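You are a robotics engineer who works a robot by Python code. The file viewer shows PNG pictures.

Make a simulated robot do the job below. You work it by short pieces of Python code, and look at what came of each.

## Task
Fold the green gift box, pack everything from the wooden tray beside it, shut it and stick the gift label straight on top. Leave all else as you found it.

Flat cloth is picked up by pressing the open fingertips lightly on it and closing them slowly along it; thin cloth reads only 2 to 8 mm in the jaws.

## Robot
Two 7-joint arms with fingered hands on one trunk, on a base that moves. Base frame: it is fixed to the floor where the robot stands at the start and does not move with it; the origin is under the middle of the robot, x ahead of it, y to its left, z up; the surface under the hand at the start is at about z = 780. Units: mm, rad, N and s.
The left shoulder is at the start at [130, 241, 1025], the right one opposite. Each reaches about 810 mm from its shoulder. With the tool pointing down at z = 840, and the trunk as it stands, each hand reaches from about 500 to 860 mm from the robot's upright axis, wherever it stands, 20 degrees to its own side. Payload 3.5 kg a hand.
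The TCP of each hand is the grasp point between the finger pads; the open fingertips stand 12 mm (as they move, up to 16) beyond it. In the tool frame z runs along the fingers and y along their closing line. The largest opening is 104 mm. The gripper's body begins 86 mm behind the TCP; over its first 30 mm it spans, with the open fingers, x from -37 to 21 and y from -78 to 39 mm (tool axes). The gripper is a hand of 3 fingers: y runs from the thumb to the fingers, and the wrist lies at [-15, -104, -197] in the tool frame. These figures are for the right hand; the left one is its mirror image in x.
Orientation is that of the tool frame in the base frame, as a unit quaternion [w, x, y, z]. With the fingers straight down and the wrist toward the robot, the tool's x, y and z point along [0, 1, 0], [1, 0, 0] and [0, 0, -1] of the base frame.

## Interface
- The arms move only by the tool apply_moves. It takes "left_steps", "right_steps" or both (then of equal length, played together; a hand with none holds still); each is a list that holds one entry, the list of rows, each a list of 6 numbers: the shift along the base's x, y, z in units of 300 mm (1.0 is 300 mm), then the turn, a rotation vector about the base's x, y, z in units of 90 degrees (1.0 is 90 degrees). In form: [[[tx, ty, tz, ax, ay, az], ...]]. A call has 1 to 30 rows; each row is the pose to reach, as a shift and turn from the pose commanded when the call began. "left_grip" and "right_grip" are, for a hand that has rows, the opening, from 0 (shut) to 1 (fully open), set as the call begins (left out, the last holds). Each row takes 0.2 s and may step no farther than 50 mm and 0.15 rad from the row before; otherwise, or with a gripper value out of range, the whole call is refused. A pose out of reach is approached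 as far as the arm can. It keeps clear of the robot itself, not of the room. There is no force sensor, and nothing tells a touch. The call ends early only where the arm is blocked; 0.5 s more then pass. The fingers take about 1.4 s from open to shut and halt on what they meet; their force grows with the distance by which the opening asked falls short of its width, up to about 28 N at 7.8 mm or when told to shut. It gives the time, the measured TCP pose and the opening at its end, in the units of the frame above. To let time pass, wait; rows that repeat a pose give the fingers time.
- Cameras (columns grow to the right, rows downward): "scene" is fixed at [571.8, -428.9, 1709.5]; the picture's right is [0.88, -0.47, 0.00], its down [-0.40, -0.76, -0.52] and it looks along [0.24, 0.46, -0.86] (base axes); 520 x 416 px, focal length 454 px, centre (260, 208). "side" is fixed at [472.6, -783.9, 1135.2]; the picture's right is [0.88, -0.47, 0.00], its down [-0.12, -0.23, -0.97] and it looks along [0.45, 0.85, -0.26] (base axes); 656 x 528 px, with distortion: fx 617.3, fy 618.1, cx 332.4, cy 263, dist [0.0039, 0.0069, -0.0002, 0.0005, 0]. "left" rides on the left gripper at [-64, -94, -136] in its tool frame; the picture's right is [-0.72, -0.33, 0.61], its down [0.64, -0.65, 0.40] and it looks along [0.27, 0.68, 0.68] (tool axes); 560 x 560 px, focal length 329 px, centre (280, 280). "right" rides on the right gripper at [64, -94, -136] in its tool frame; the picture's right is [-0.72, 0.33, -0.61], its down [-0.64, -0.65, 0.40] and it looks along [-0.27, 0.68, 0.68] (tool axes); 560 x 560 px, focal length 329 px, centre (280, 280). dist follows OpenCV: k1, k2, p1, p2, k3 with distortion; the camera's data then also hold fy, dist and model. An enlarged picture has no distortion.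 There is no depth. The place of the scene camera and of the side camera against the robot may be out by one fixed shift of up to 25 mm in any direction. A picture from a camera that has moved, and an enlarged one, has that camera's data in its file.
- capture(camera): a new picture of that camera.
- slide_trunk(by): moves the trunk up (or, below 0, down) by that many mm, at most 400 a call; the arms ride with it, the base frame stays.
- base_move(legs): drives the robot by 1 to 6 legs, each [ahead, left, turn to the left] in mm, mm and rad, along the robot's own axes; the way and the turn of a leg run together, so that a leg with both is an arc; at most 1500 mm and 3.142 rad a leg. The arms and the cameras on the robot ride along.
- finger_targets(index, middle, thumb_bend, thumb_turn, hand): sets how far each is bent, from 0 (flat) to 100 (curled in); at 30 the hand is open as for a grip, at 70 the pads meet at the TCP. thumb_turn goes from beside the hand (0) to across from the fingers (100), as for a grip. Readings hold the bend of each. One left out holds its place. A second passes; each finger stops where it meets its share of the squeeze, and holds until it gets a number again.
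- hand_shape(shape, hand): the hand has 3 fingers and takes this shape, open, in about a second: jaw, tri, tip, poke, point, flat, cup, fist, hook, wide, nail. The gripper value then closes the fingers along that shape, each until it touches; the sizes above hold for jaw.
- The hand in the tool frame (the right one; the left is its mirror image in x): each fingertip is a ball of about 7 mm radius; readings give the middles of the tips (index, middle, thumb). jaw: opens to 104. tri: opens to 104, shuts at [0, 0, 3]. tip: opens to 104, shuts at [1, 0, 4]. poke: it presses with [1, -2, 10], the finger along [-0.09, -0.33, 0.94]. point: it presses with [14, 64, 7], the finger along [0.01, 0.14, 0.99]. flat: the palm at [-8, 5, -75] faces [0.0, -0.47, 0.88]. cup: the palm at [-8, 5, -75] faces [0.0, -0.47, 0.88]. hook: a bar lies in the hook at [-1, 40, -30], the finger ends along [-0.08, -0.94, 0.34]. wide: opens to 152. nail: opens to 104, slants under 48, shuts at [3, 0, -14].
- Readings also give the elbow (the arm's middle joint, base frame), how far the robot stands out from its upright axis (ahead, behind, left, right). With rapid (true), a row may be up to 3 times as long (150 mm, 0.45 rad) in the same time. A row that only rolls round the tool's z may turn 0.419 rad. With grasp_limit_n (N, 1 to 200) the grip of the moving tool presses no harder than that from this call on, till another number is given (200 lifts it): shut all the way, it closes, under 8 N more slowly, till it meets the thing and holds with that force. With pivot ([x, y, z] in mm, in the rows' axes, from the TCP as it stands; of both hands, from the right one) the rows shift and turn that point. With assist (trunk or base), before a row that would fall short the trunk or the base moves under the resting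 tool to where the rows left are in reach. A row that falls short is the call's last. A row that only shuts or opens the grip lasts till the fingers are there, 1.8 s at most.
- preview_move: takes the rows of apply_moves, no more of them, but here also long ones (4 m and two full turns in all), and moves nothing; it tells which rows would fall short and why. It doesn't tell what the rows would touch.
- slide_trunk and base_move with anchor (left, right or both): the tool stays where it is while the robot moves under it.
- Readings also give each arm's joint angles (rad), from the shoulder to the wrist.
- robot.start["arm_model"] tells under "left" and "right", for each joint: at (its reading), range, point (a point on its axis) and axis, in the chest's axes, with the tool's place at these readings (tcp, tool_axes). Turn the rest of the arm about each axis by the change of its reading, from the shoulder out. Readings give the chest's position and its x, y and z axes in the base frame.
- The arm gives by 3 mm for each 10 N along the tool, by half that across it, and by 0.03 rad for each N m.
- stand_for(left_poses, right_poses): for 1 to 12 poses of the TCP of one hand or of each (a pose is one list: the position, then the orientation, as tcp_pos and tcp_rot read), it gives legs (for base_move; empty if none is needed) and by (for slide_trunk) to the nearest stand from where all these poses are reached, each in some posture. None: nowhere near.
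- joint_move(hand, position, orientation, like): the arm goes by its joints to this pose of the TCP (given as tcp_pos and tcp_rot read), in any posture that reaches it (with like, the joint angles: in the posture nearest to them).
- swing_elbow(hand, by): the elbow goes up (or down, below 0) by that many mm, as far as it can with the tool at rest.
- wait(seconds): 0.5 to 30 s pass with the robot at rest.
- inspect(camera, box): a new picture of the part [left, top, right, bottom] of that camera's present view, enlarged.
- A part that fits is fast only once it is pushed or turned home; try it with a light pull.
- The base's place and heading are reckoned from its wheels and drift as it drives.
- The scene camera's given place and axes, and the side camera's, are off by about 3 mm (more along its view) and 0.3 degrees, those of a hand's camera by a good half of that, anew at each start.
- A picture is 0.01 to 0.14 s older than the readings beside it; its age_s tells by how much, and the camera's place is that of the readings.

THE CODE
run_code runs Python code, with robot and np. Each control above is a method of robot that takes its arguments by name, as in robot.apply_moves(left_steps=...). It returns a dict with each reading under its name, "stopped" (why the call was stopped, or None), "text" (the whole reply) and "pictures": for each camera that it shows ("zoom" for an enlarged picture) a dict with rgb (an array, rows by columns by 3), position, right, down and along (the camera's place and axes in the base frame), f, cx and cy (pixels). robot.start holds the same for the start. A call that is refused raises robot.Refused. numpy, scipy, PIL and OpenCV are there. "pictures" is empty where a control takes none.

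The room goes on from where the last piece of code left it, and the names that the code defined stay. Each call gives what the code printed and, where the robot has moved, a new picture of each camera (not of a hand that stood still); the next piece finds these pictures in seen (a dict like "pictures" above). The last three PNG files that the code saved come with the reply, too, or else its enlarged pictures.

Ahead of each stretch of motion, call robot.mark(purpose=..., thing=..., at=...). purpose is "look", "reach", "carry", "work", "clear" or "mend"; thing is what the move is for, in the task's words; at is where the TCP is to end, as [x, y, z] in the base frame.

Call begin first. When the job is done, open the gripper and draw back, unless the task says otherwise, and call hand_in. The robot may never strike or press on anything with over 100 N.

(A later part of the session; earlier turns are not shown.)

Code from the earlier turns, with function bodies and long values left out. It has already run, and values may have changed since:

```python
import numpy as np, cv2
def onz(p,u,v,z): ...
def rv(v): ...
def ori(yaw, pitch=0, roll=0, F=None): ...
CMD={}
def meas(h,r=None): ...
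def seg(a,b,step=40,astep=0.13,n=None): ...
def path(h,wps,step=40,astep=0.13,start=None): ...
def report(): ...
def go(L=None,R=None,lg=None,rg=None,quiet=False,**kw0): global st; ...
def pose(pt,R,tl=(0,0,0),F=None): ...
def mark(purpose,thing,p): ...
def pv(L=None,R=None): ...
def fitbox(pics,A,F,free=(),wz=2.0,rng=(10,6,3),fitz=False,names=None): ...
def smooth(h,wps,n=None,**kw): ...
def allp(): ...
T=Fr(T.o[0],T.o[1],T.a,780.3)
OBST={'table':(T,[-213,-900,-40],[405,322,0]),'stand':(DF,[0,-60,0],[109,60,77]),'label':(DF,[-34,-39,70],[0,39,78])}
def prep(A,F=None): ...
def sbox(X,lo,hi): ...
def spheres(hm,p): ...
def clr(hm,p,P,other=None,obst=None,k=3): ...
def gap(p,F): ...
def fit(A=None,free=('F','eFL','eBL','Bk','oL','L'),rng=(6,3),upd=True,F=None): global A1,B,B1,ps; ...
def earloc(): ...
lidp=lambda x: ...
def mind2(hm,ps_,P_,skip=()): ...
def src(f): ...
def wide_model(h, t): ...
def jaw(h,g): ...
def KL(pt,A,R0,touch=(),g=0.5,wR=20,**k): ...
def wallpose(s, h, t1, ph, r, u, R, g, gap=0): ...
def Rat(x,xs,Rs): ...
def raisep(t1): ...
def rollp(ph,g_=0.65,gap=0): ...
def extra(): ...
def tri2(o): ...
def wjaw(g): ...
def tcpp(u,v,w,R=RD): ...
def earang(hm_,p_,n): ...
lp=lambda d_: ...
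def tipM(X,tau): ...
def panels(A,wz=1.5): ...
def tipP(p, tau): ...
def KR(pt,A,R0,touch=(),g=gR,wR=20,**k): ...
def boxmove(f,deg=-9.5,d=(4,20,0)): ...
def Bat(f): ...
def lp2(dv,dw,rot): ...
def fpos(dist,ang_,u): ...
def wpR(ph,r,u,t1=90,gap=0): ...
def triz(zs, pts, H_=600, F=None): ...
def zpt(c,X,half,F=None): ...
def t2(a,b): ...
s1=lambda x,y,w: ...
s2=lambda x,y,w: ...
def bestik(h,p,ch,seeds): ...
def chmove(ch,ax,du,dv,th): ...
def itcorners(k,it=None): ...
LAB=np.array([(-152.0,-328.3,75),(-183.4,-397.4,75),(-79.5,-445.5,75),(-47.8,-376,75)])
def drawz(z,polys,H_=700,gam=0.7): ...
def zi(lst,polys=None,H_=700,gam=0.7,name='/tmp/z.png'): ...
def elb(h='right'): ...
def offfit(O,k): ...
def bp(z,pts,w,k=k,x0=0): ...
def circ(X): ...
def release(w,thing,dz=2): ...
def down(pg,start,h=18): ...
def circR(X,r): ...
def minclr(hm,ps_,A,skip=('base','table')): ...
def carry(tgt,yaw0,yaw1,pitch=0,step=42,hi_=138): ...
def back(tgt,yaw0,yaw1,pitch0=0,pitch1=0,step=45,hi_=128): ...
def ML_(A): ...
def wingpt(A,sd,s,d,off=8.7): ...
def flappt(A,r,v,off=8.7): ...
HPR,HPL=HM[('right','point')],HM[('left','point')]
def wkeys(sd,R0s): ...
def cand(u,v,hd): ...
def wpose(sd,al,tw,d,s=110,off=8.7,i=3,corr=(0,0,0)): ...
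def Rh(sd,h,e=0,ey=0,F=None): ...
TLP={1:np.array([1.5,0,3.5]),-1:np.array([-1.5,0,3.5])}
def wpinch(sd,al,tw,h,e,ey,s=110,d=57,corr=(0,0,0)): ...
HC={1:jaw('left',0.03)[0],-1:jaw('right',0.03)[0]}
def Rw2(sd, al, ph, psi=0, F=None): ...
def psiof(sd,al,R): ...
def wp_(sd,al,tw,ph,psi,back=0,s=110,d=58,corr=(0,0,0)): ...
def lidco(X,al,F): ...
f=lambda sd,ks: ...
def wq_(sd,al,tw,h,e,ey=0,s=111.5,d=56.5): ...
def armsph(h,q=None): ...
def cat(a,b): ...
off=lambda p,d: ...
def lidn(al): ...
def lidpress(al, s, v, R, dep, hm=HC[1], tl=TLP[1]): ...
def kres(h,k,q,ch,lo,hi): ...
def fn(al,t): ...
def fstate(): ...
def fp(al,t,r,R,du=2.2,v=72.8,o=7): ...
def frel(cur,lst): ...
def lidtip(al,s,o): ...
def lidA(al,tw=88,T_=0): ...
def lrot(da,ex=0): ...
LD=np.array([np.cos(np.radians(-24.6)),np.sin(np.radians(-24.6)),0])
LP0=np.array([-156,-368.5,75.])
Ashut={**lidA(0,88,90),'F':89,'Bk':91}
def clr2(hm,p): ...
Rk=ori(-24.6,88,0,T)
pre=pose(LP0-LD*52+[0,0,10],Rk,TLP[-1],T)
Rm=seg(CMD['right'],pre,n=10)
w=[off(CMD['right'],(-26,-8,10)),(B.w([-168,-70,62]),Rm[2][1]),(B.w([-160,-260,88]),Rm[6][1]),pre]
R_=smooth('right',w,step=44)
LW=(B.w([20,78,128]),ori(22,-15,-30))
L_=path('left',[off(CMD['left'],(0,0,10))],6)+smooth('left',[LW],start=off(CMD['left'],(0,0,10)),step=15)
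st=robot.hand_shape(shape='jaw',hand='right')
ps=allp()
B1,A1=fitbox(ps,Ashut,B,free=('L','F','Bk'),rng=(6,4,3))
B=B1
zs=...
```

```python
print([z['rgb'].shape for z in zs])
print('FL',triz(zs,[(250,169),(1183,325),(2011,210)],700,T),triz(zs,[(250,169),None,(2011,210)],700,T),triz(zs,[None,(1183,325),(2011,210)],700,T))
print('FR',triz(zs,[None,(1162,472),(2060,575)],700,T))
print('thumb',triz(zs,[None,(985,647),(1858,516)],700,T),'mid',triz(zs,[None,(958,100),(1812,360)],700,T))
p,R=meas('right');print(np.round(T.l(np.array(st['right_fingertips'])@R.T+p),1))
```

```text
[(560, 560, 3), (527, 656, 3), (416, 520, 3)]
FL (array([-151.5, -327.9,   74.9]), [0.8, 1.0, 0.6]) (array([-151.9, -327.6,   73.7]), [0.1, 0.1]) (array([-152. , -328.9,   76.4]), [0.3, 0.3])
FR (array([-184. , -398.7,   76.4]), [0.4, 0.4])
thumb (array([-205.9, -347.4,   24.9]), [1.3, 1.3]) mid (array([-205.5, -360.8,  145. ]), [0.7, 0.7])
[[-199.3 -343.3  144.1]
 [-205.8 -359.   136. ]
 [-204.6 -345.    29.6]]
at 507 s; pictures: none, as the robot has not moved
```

```python
LP1=np.array([-167.8,-363,74.3])+LD*11.5+np.array([0.4,2.0,-0.3])
pk=pose(LP1,Rk,TLP[-1],T);pk0=pose(LP1-LD*22,Rk,TLP[-1],T)
R_=smooth('right',[pk0,pk],step=16);print(pv(None,R_),len(R_))
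mark('reach','gift label',pk)
go(None,R_,rg=0.2)
go(None,[pk],rg=0,grasp_limit_n=200)
ps=allp();zs=zi([('right',(170,280,330,440)),('side',(130,300,290,390))],polys=[],H_=700,gam=0.6)
```

```text
ok 5
["right joints allow a turn about the tool's z of: [1.222, -4.363]"]
l tcp [ 18.6  80.5 128.8] meas-cmd [-0.4  1.   0.8] rot [-0.1  0.1 -0.2] open 0.0 q [1.07, 0.38, -0.78, 1.6, 0.68, -1.43, 1.4]
   tips [[19.0, 74.4, 130.6], [17.2, 86.0, 120.3], [20.5, 82.2, 127.7]] [72.0, 71.0, 73.0, 100.0]
r tcp [ -78.7 -397.7   74.6] meas-cmd [0.2 0.9 0.5] rot [ 0.  -0.   0.3] open 30.5 q [0.47, 0.84, -1.19, 1.42, -1.51, -1.68, 2.35]
   tips [[-71.7, -394.8, 92.8], [-78.7, -409.6, 93.5], [-76.1, -398.9, 47.4]] [61.0, 61.0, 54.0, 100.0]
["right joints allow a turn about the tool's z of: [1.222, -4.363]"]
l tcp [ 19.3  80.1 129. ] meas-cmd [0.3 0.6 1. ] rot [-0.1  0.1 -0.2] open 0.0 q [1.07, 0.38, -0.78, 1.59, 0.68, -1.43, 1.4]
   tips [[19.6, 74.0, 130.8], [17.8, 85.6, 120.5], [21.1, 81.8, 127.9]] [72.0, 71.0, 73.0, 100.0]
r tcp [ -77.6 -399.3   76.1] meas-cmd [ 1.3 -0.7  2. ] rot [ 0.1 -0.1  0.2] open 0.2 q [0.47, 0.84, -1.19, 1.42, -1.51, -1.68, 2.35]
   tips [[-71.7, -395.5, 79.8], [-79.4, -410.0, 80.9], [-75.5, -400.5, 70.8]] [70.0, 71.0, 72.0, 100.0]
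at 517 s; pictures: scene, right, side, z.png
```

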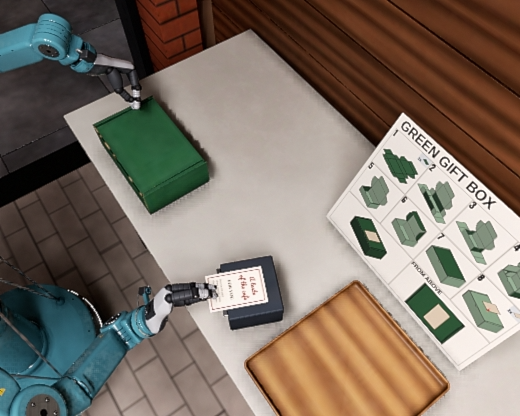

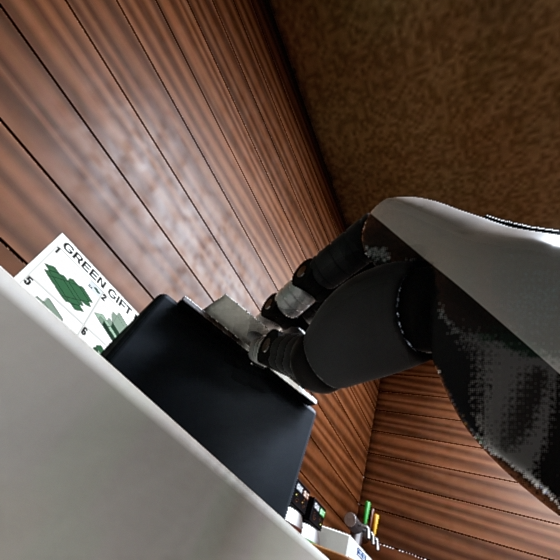

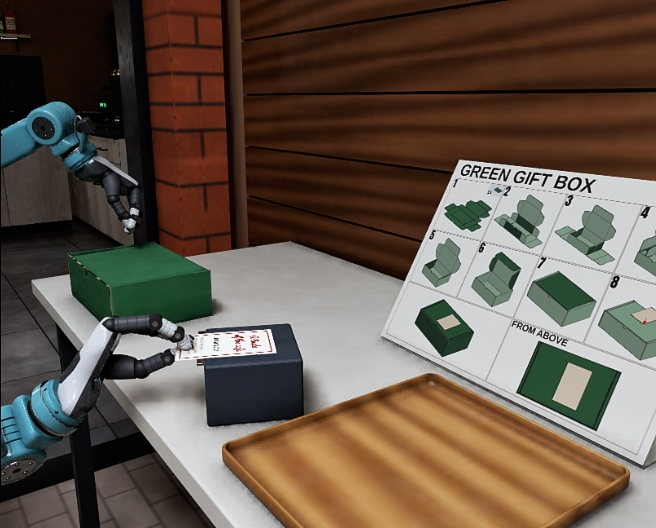

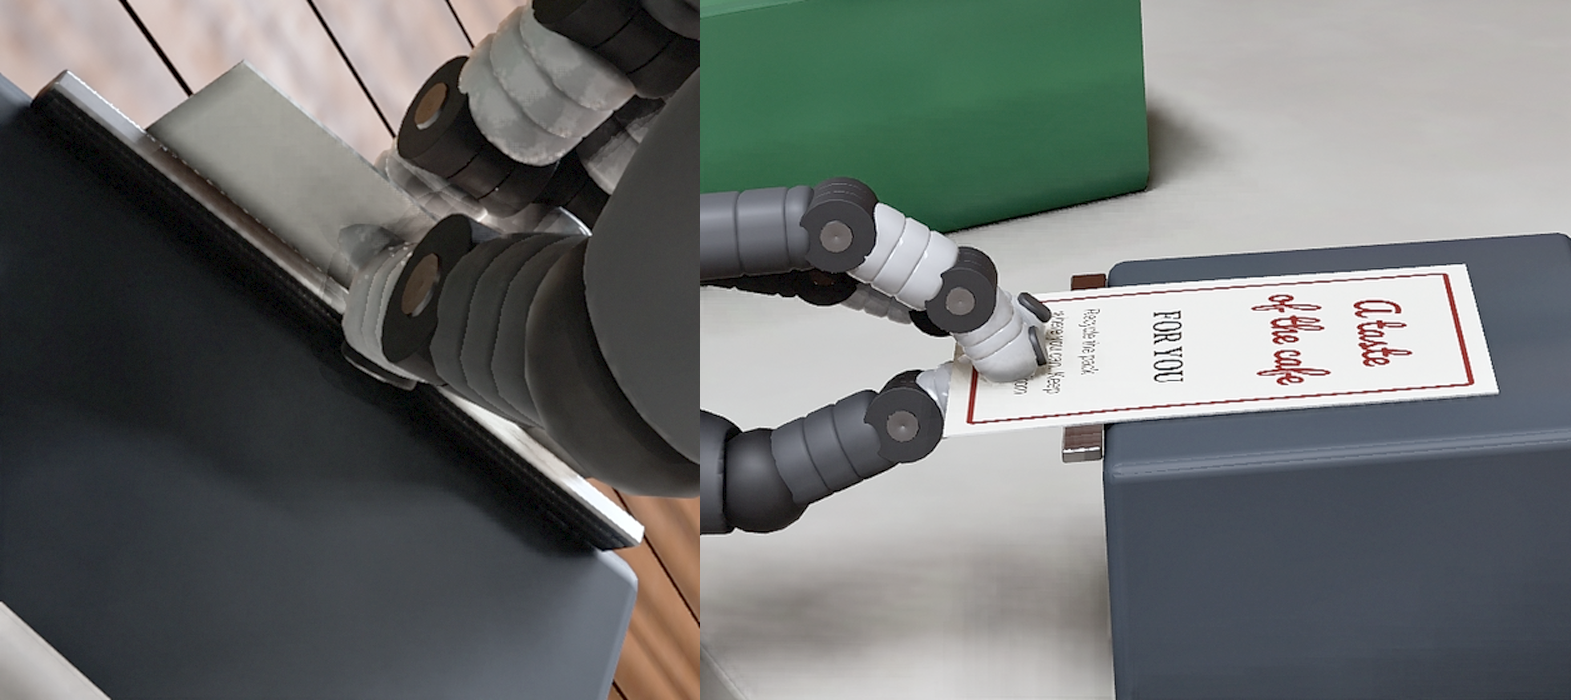

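```python
def lk(back,up,pit): return pose(LP1-LD*back+[0,0,up],ori(-24.6,pit,0,T),TLP[-1],T)
R_=[lk(1,3,86.5),lk(3,7,84.5),lk(6,13,82),lk(11,21,81),lk(17,30,81),lk(20,35,81)]
print(pv(None,R_))
mark('carry','gift label',R_[-1])
go(None,R_)
ps=allp();zs=zi([('right',(150,260,350,460)),('side',(120,275,310,400)),('scene',(170,235,290,335))],polys=[],H_=600,gam=0.6)
```

```text
ok
["right joints allow a turn about the tool's z of: [2.793, -1.92]"]
l tcp [ 19.3  80.1 129. ] meas-cmd [0.3 0.6 1. ] rot [-0.1  0.1 -0.2] open 0.0 q [1.07, 0.38, -0.78, 1.59, 0.68, -1.43, 1.4]
   tips [[19.6, 74.0, 130.8], [17.8, 85.6, 120.5], [21.1, 81.8, 127.9]] [72.0, 71.0, 73.0, 100.0]
r tcp [ -96.4 -391.2  110.6] meas-cmd [ 0.5 -1.1  1.1] rot [-0.1  0.1 -0. ] open 0.2 q [0.42, 1.0, -1.16, 1.78, -1.4, -1.63, 2.16]
   tips [[-89.1, -386.5, 113.4], [-96.2, -401.8, 114.9], [-94.6, -390.7, 105.1]] [70.0, 71.0, 72.0, 100.0]
at 526 s; pictures: scene, right, side
```

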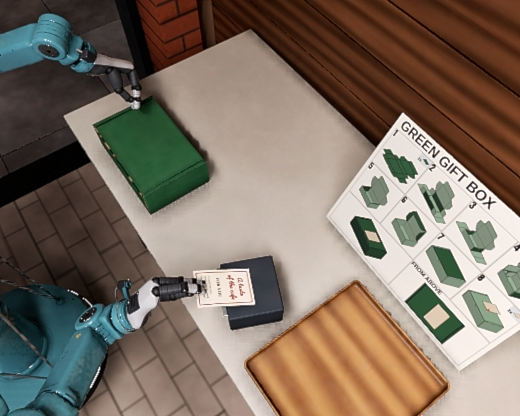

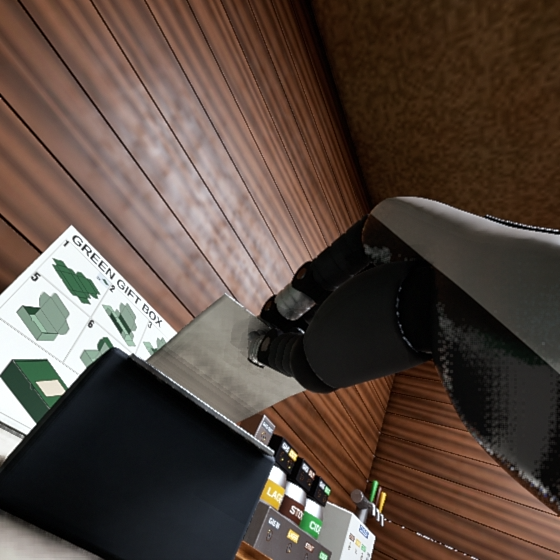

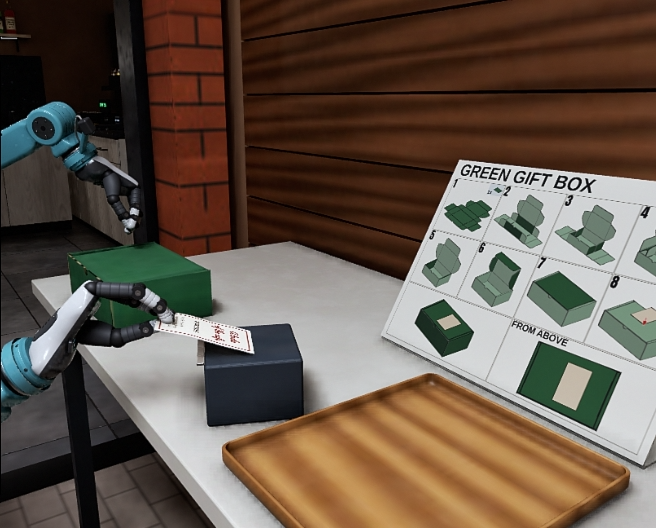

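View /tmp/z.png

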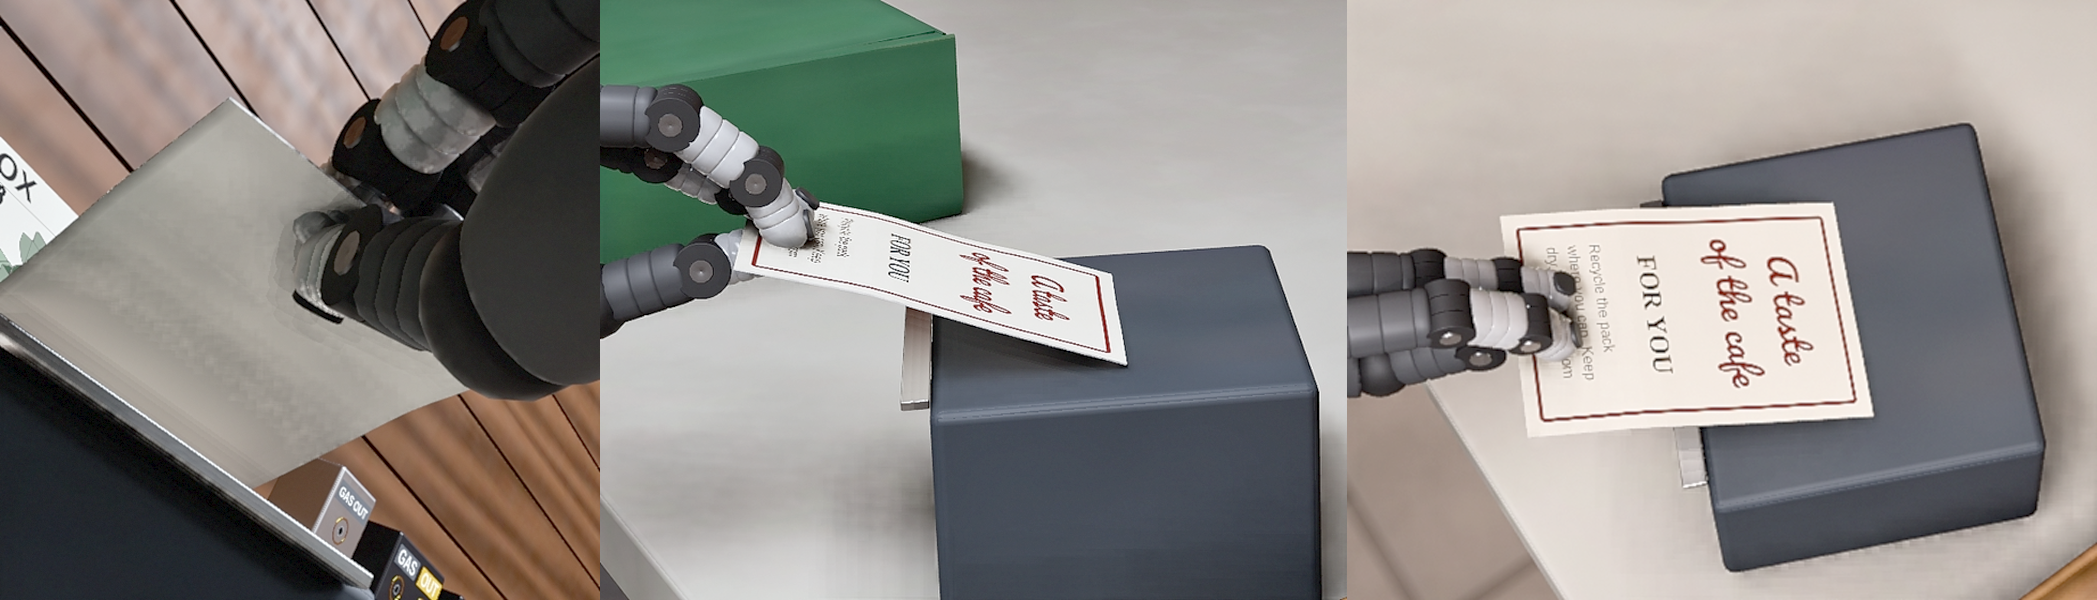

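```python
Rhv=ori(0,86,0);hv=pose((-43,0,160),Rhv,TLP[-1])
w=[lk(24,70,85),(B.w([-85,-300,172]),ori(-18,86,0)),(B.w([-58,-120,172]),ori(-6,86,0)),hv]
R_=smooth('right',w,step=36)
oL=cat(spheres(HC[1],CMD['left']),armsph('left'))
print([clr(HC[-1],p,prep(Ashut),other=oL,k=1) for p in R_[::2]]);print(pv(None,R_),len(R_))
mark('carry','gift label',hv)
go(None,R_)
ps=allp();zs=zi([zpt('side',(0,0,120),70),zpt('scene',(0,0,120),50)],polys=[],H_=800,gam=0.7)
```

```text
['label/th3:21', 'label/th3:56', 'table/cam:94', 'oR/th1:83', 'F/th1:67', 'F/th1:59', 'F/th1:53']
ok 13
["right joints allow a turn about the tool's z of: [1.222, -4.538]"]
l tcp [ 17.8  80.7 129.5] meas-cmd [-1.2  1.2  1.5] rot [-0.1  0.1 -0.2] open 0.0 q [1.07, 0.38, -0.78, 1.59, 0.68, -1.43, 1.4]
   tips [[18.2, 74.6, 131.3], [16.4, 86.2, 121.0], [19.7, 82.4, 128.4]] [72.0, 71.0, 73.0, 100.0]
r tcp [-46.7   0.8 160.3] meas-cmd [-0.2 -0.7  0.1] rot [-0.2  0.  -0. ] open 0.2 q [0.71, 0.2, -1.36, 1.52, -1.62, -1.37, 1.83]
   tips [[-43.1, 8.2, 162.5], [-42.4, -8.6, 165.0], [-44.8, 2.0, 155.0]] [70.0, 71.0, 72.0, 100.0]
at 536 s; pictures: scene, right, side, z.png
```

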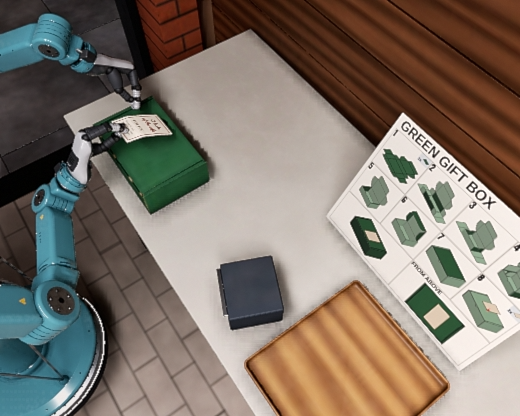

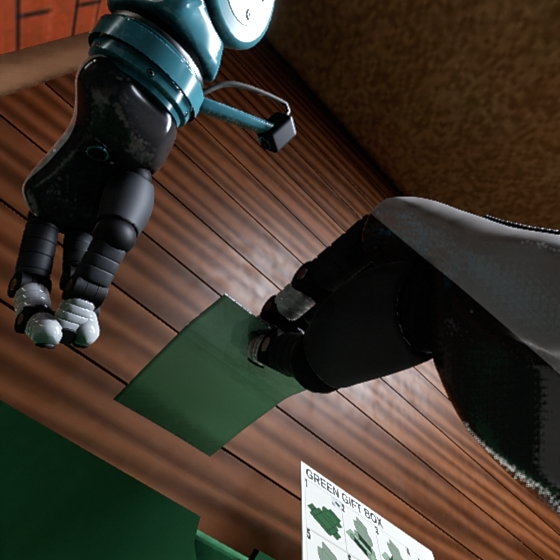

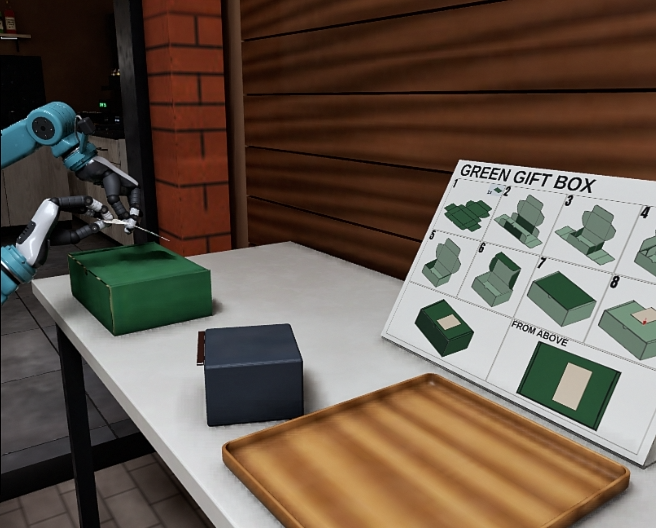

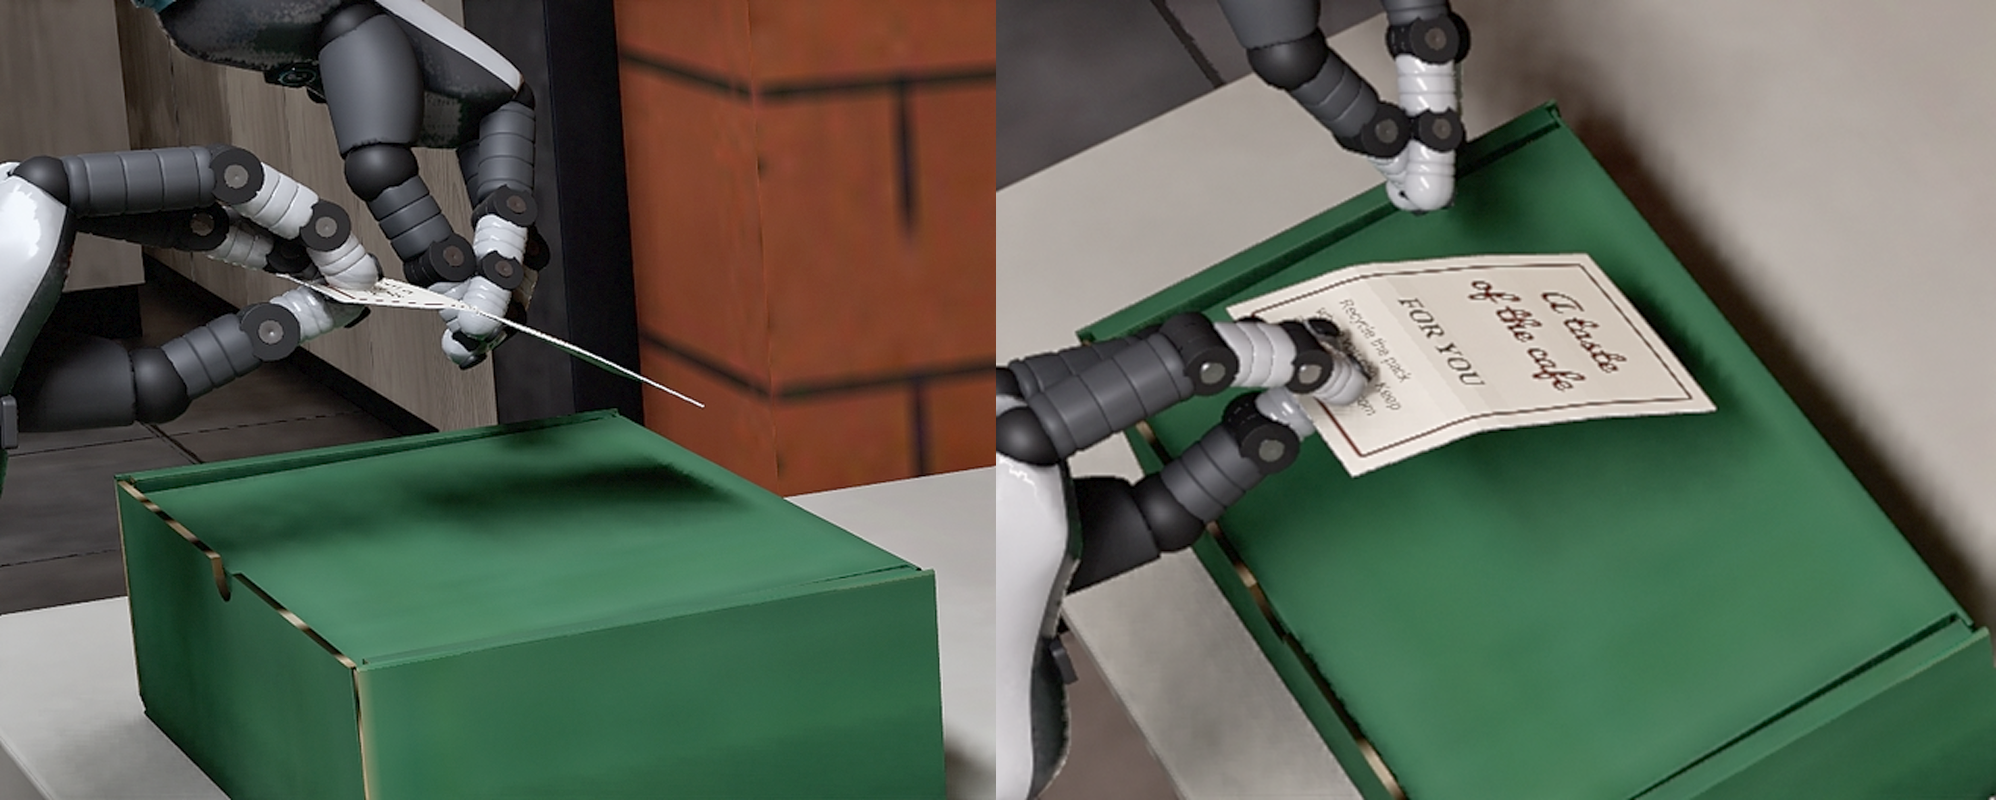

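```python
zs0=zs
P=lambda a,b:triz(zs0,[a,b],800,B)
print('label BR',P((705,406),(1716,409)),'FR',P((336,302),(1353,476)),'FL',P((277,275),(1226,307)))
print('box BL',P((617,409),(1554,100)),'BR',P((935,571),(1988,629)),'FL',P((115,477),(1077,333)))
zs=zi([('right',(100,275,320,495)),('left',(260,200,560,500)),zpt('scene',(0,0,135),34)],polys=[],H_=750,gam=0.6)
```

```text
label BR (array([ 50.3, -41.1, 119.4]), [0.1, 0.1]) FR (array([-54.4, -39.4, 163.4]), [0.7, 0.7]) FL (array([-52. ,  38.8, 158.8]), [1.7, 1.7])
box BL (array([ 83.9, 131.3,  81.5]), [0.0, 0.0]) BR (array([  83.3, -128.1,   81.8]), [0.1, 0.1]) FL (array([-82.5, 132.3,  81.1]), [0.2, 0.2])
at 540 s; pictures: none, as the robot has not moved
```

View /tmp/z.png

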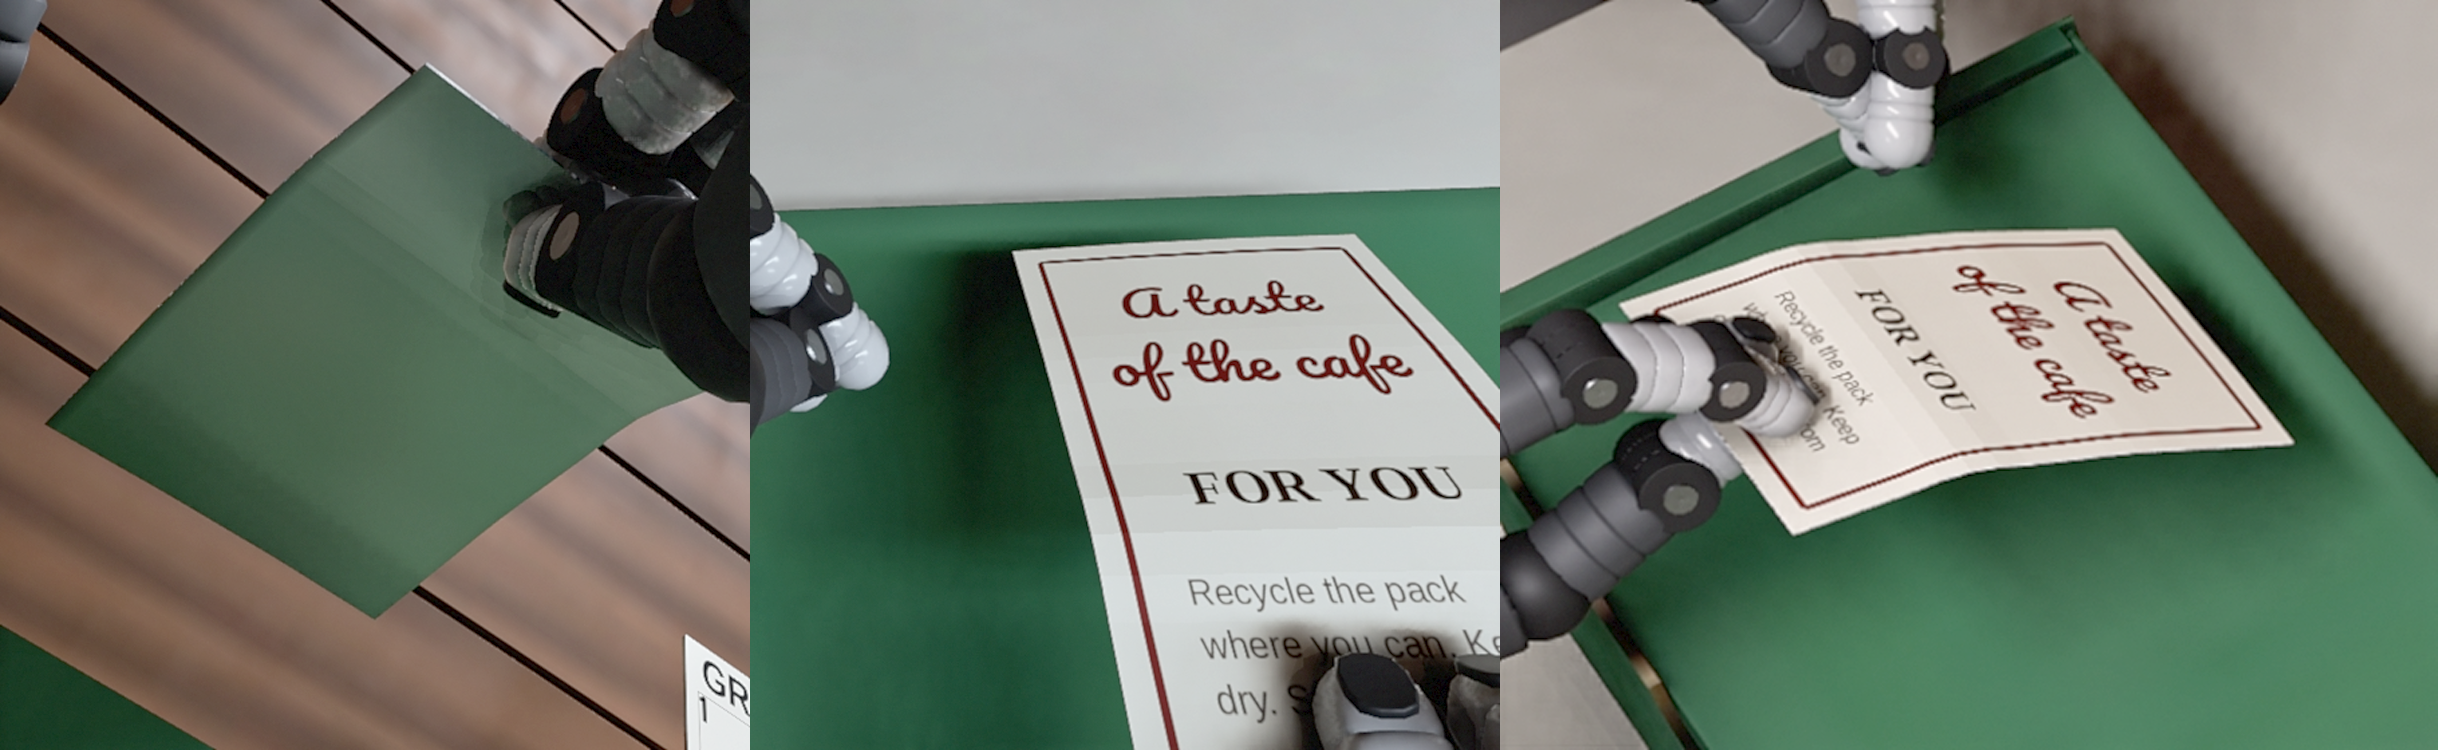

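```python
Q=lambda a,b,c:triz(zs,[a,b,c],750,B)
for n,(a,b,c) in {'BL':((46,425),(1012,252),(2117,229)),'BR':((374,619),(1355,234),(2294,443))}.items():
    print(n,Q(a,b,c),Q(a,b,None),Q(a,None,c),Q(None,b,c))
print('FL',Q((427,65),None,(1618,302)))
z=zs[1];s=z['rgb'].shape[0]/750
e=[B.l(onz(z,(x-750)*s,y*s,B.o[2]+82.5)) for x,y in((790,209.5),(1499,187))];print(np.round(e,1),np.degrees(np.arctan2(e[1][0]-e[0][0],e[0][1]-e[1][1])))
```

```text
BL (array([ 49.1,  35. , 116. ]), [0.2, 1.1, 1.2]) (array([ 48.1,  34.9, 115.7]), [0.1, 0.1]) (array([ 50.2,  35.1, 116.3]), [0.4, 0.4]) (array([ 49. ,  35. , 116.4]), [1.2, 1.2])
BR (array([ 49.8, -40.8, 118.6]), [0.8, 1.1, 0.5]) (array([ 49.3, -40.7, 118.5]), [0.9, 0.9]) (array([ 50.4, -40.2, 118.3]), [0.0, 0.0]) (array([ 49.4, -41.3, 119.2]), [0.7, 0.7])
FL (array([-53.9,  36.1, 160.5]), [1.3, 1.3])
[[  79.    91.2   82.5]
 [  79.2 -106.3   82.5]] 0.07376602922969196
at 540 s; pictures: none, as the robot has not moved
```

```python
def lab(u,w,pit,v=2.8,rl=2.1,yw=0): return pose((u,v,w),rv(B.R@np.array([np.radians(rl),0,0]))@ori(yw,pit,0),TLP[-1])
R_=smooth('right',[lab(-35,131,86)],step=10);print(pv(None,R_),len(R_))
mark('carry','gift label',R_[-1])
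go(None,R_)
ps=allp();zs=zi([('left',(280,220,560,500)),zpt('scene',(0,0,105),36),zpt('side',(0,0,105),50)],polys=[B.w(np.array([[58,39.6,82],[58,-36.4,82],[-56.5,-36.4,82],[-56.5,39.6,82]]))],H_=750,gam=0.6)
```

```text
ok 5
["right joints allow a turn about the tool's z of: [1.047, -4.712]"]
l tcp [ 17.7  80.7 129.5] meas-cmd [-1.3  1.2  1.5] rot [-0.1  0.1 -0.2] open 0.0 q [1.07, 0.38, -0.78, 1.59, 0.68, -1.43, 1.4]
   tips [[18.1, 74.6, 131.3], [16.3, 86.2, 121.0], [19.6, 82.4, 128.4]] [72.0, 71.0, 73.0, 100.0]
r tcp [-39.5   3.  131.8] meas-cmd [-1.  -1.3  0.5] rot [-0.2 -0.2  0.1] open 0.2 q [0.7, 0.15, -1.37, 1.36, -1.65, -1.41, 1.97]
   tips [[-35.8, 10.4, 134.2], [-35.1, -6.6, 136.1], [-37.5, 4.4, 126.5]] [70.0, 71.0, 70.0, 100.0]
at 549 s; pictures: scene, right, side
```

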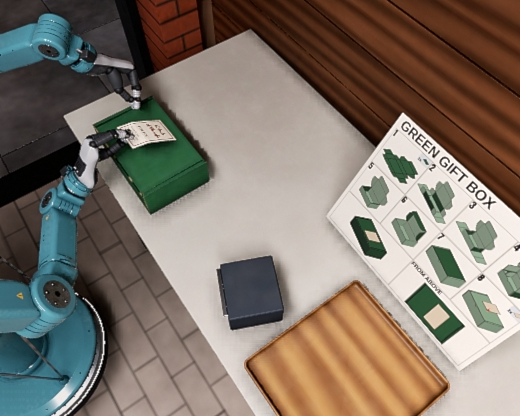

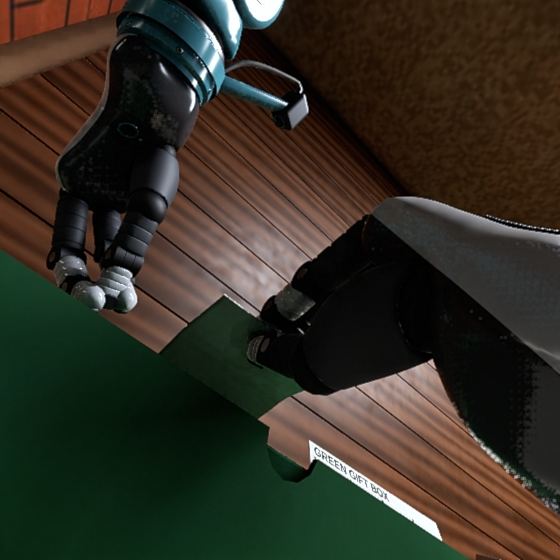

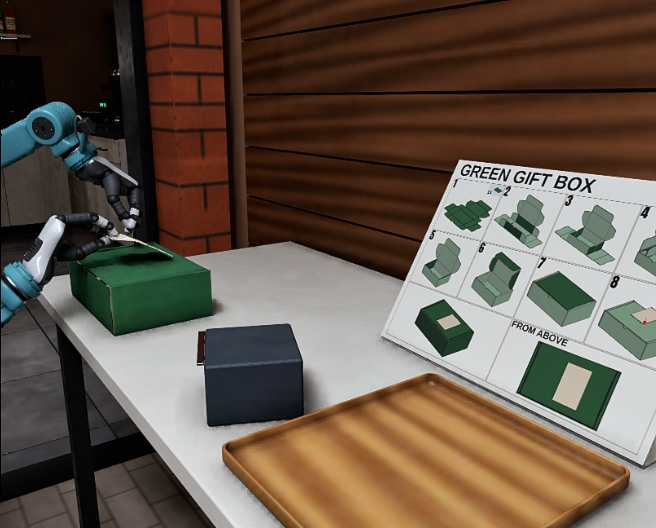

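View /tmp/z.png

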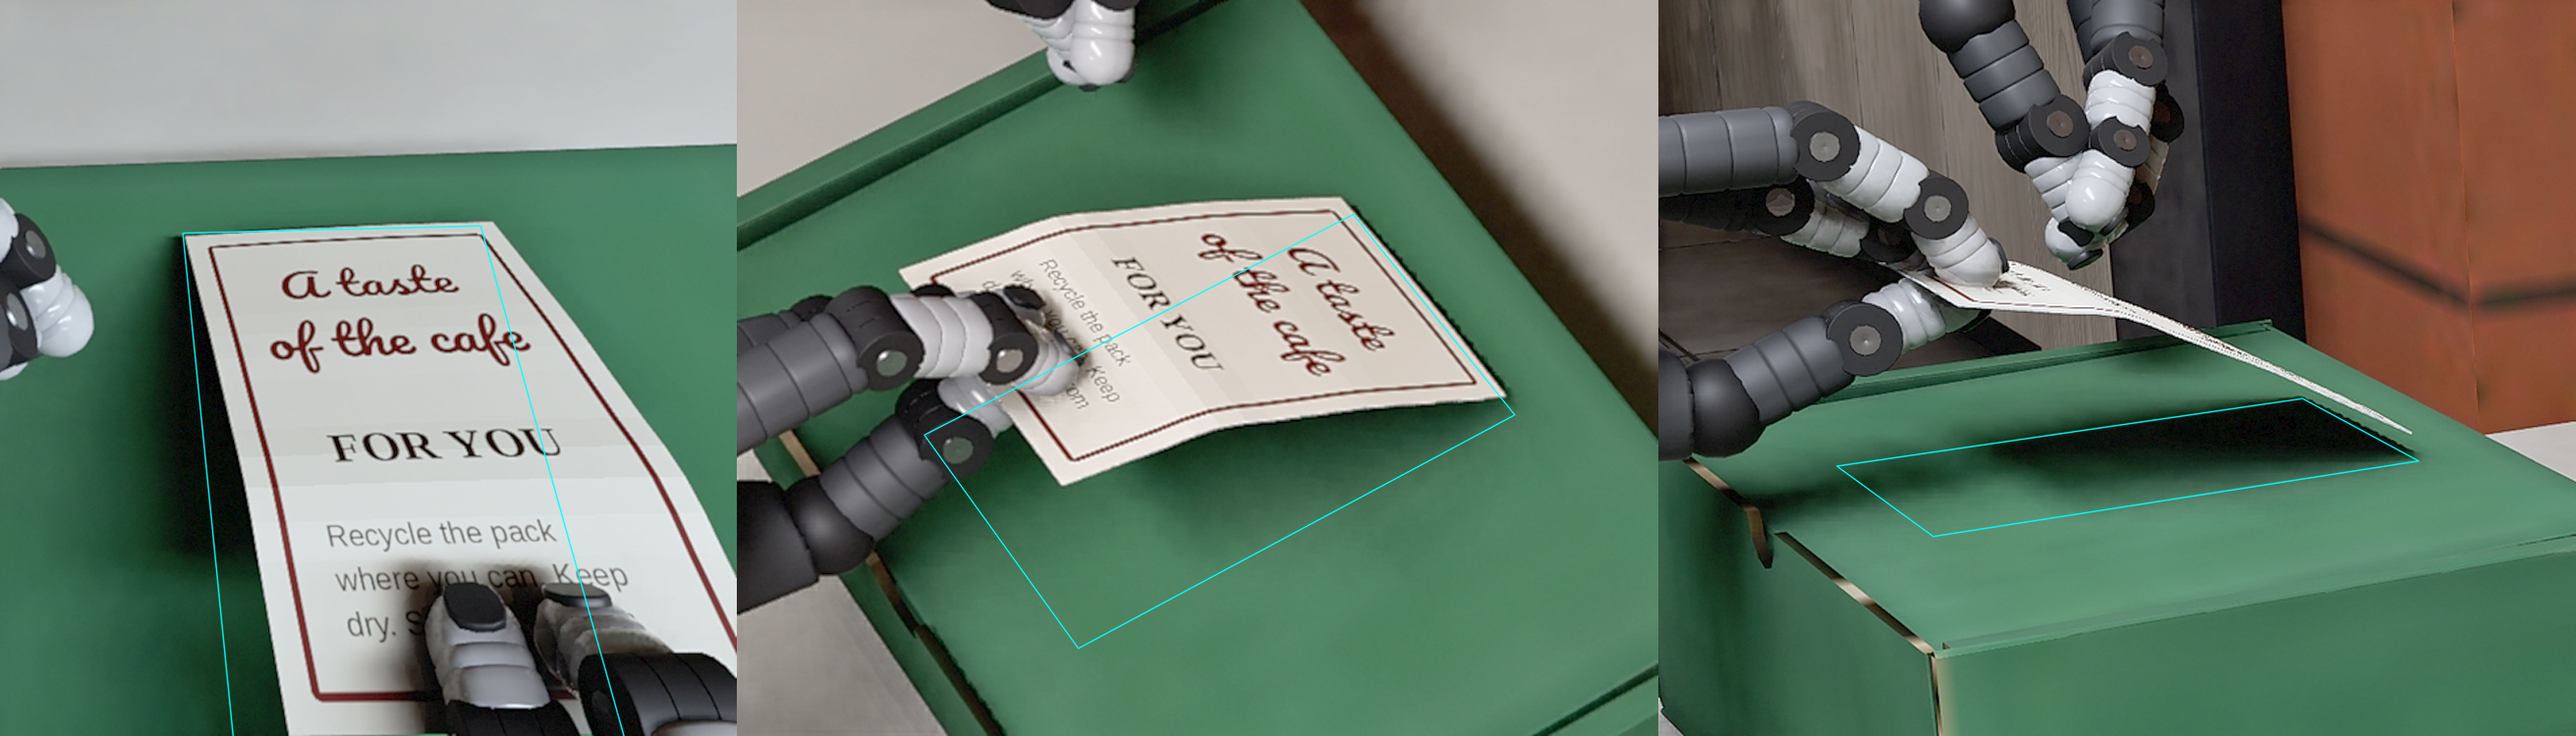

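```python
k_=2622/2576;sc=lambda p:None if p is None else (p[0]*k_,p[1]*k_)
for n,pt in {'BL':((184,237),(1340,197),None),'BR':((492,222),(1507,399),None),'BR3':((492,222),(1507,399),(2384,434)),'FL':(None,(899,270),(1871,263)),'FR':(None,(1061,486),(1954,307))}.items(): print(n,triz(zs,[sc(p) for p in pt],750,B))
z=zs[0];s=z['rgb'].shape[0]/750*k_
for w in (87,89): 
    e=[B.l(onz(z,x*s,y*s,B.o[2]+w)) for x,y in((184,237),(492,222))];print(np.round(e,1),np.degrees(np.arctan2(e[1][0]-e[0][0],e[0][1]-e[1][1])))
```

```text
BL (array([55.3, 40.2, 88.2]), [1.1, 1.1])
BR (array([ 56.7, -36.4,  88.2]), [0.5, 0.5])
BR3 (array([ 54.5, -35.6,  89.4]), [1.1, 2.9, 3.8])
FL (array([-44.8,  43. , 129.5]), [1.8, 1.8])
FR (array([-46.8, -36.2, 133.8]), [0.2, 0.2])
[[ 54.7  40.   87. ]
 [ 56.7 -37.   87. ]] 1.5391407854428976
[[ 53.8  40.3  89. ]
 [ 55.8 -36.   89. ]] 1.5391407854428927
at 549 s; pictures: none, as the robot has not moved
```

```python
R_=[lab(u+1,w,p,v=2.6,yw=-0.5) for u,w,p in [(-34.8,128,85.5),(-35,124,84),(-37.3,118.5,80.5),(-39.5,112,76),(-41.1,106,71),(-41.9,101,66)]]
MT=np.array(st['left_fingertips'][1],float);LO=CMD['left'][1]
lp=lambda u,v,w,R=None:pose((u,v,w),LO if R is None else R,MT)
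L_=smooth('left',[lp(46,62,120),lp(52,14,108),lp(52,2,99)],step=22,n=6)
if len(L_)>len(R_): R_=R_+[R_[-1]]*(len(L_)-len(R_))
for a,b in zip(L_,R_): print(np.round(B.l(a[0]+a[1]@MT)),clr(HC[1],a,prep(Ashut),other=spheres(HC[-1],b),k=2),'|',clr(HC[-1],b,prep(Ashut),k=2))
print(pv(L_,R_))
mark('carry','gift label',R_[-1])
go(L_,R_)
TG=B.w(np.array([[58,39.6,82],[58,-36.4,82],[-56.5,-36.4,82],[-56.5,39.6,82]]))
ps=allp();zs=zi([zpt('scene',(0,0,95),36),zpt('side',(-10,0,95),50)],polys=[TG],H_=800,gam=0.6)
```

```text
[ 27.  78. 120.] L/mid3:27 wL/mid2:38 | F/th1:21 L/th1:23
[ 40.  63. 119.] L/mid3:26 Bk/mid2:36 | F/th1:19 L/th1:20
[ 48.  46. 116.] L/mid3:23 Bk/mid2:29 | F/th1:16 L/th1:18
[ 50.  27. 111.] L/mid3:18 Bk/mid2:24 | L/th3:13 F/th1:14
[ 52.   9. 104.] L/mid3:11 Bk/mid2:17 | L/th3:7 F/th2:13
[52.  2. 99.] L/mid3:6 Bk/mid2:12 | L/th3:3 F/th2:11
ok
["left joints allow a turn about the tool's z of: [1.745, -0.873]", "right joints allow a turn about the tool's z of: [0.873, -5.585]"]
l tcp [ 53.5  -3.8 108.6] meas-cmd [ 0.1 -0.3  1.1] rot [ 0.1  0.1 -0.4] open 0.0 q [1.16, 0.11, -0.86, 1.25, 0.57, -1.32, 1.4]
   tips [[53.9, -9.9, 110.3], [52.1, 1.8, 100.2], [55.4, -2.1, 107.6]] [72.0, 71.0, 73.0, 100.0]
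r tcp [-43.9   2.7 102.2] meas-cmd [ 0.2 -1.4 -0.3] rot [-0.1 -0.   0.3] open 0.2 q [0.64, 0.2, -1.28, 1.61, -1.3, -1.27, 1.68]
   tips [[-39.6, 10.0, 103.2], [-37.6, -6.5, 104.8], [-43.9, 4.0, 96.6]] [70.0, 71.0, 70.0, 100.0]
at 557 s; pictures: scene, right, left, side, z.png
```

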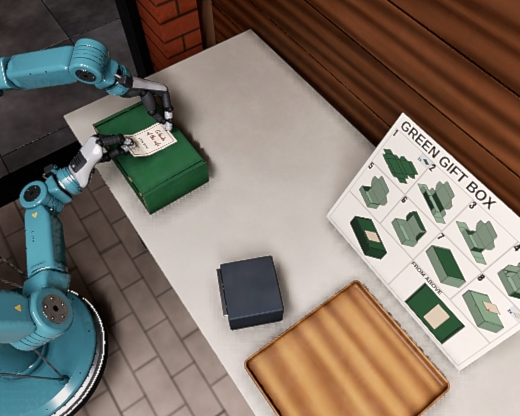

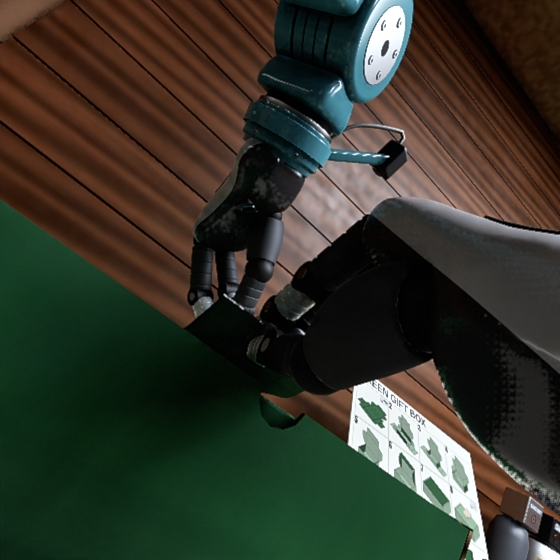

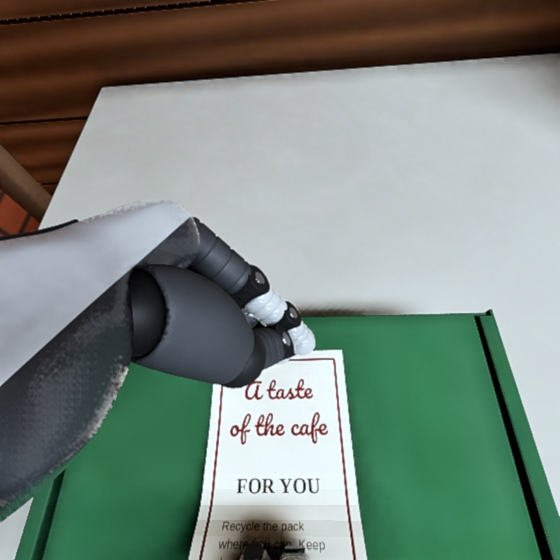

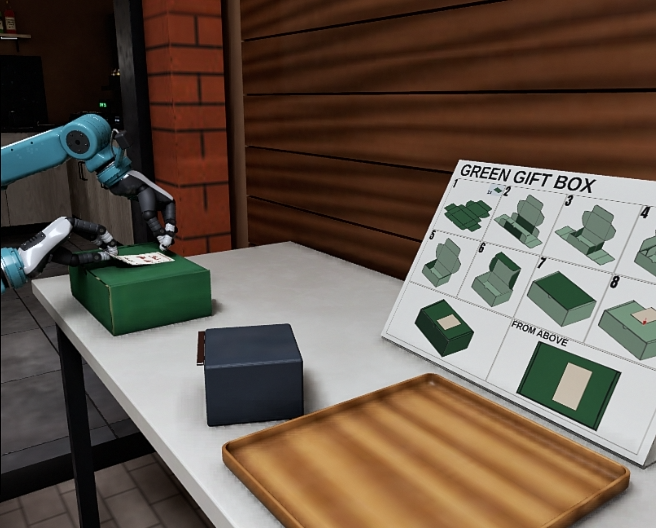

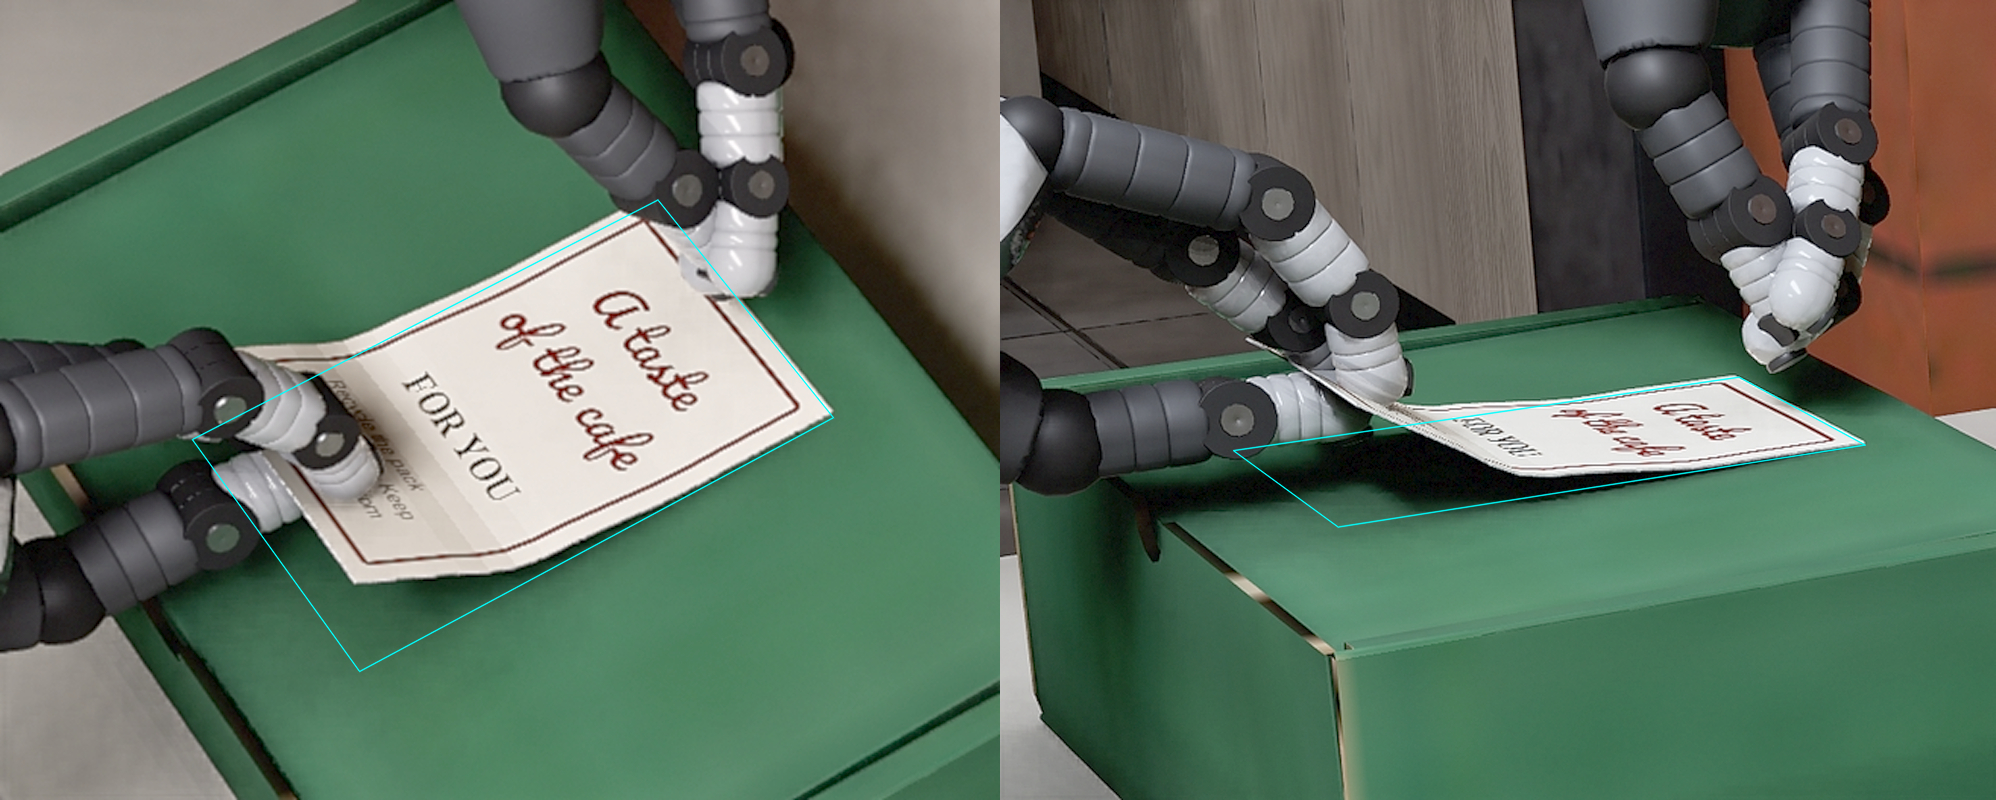

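```python
zs=zi([('left',(180,280,460,560)),('left',(380,280,560,560))],polys=[TG],H_=900,gam=0.7)
```

```text
at 560 s; pictures: z.png
```

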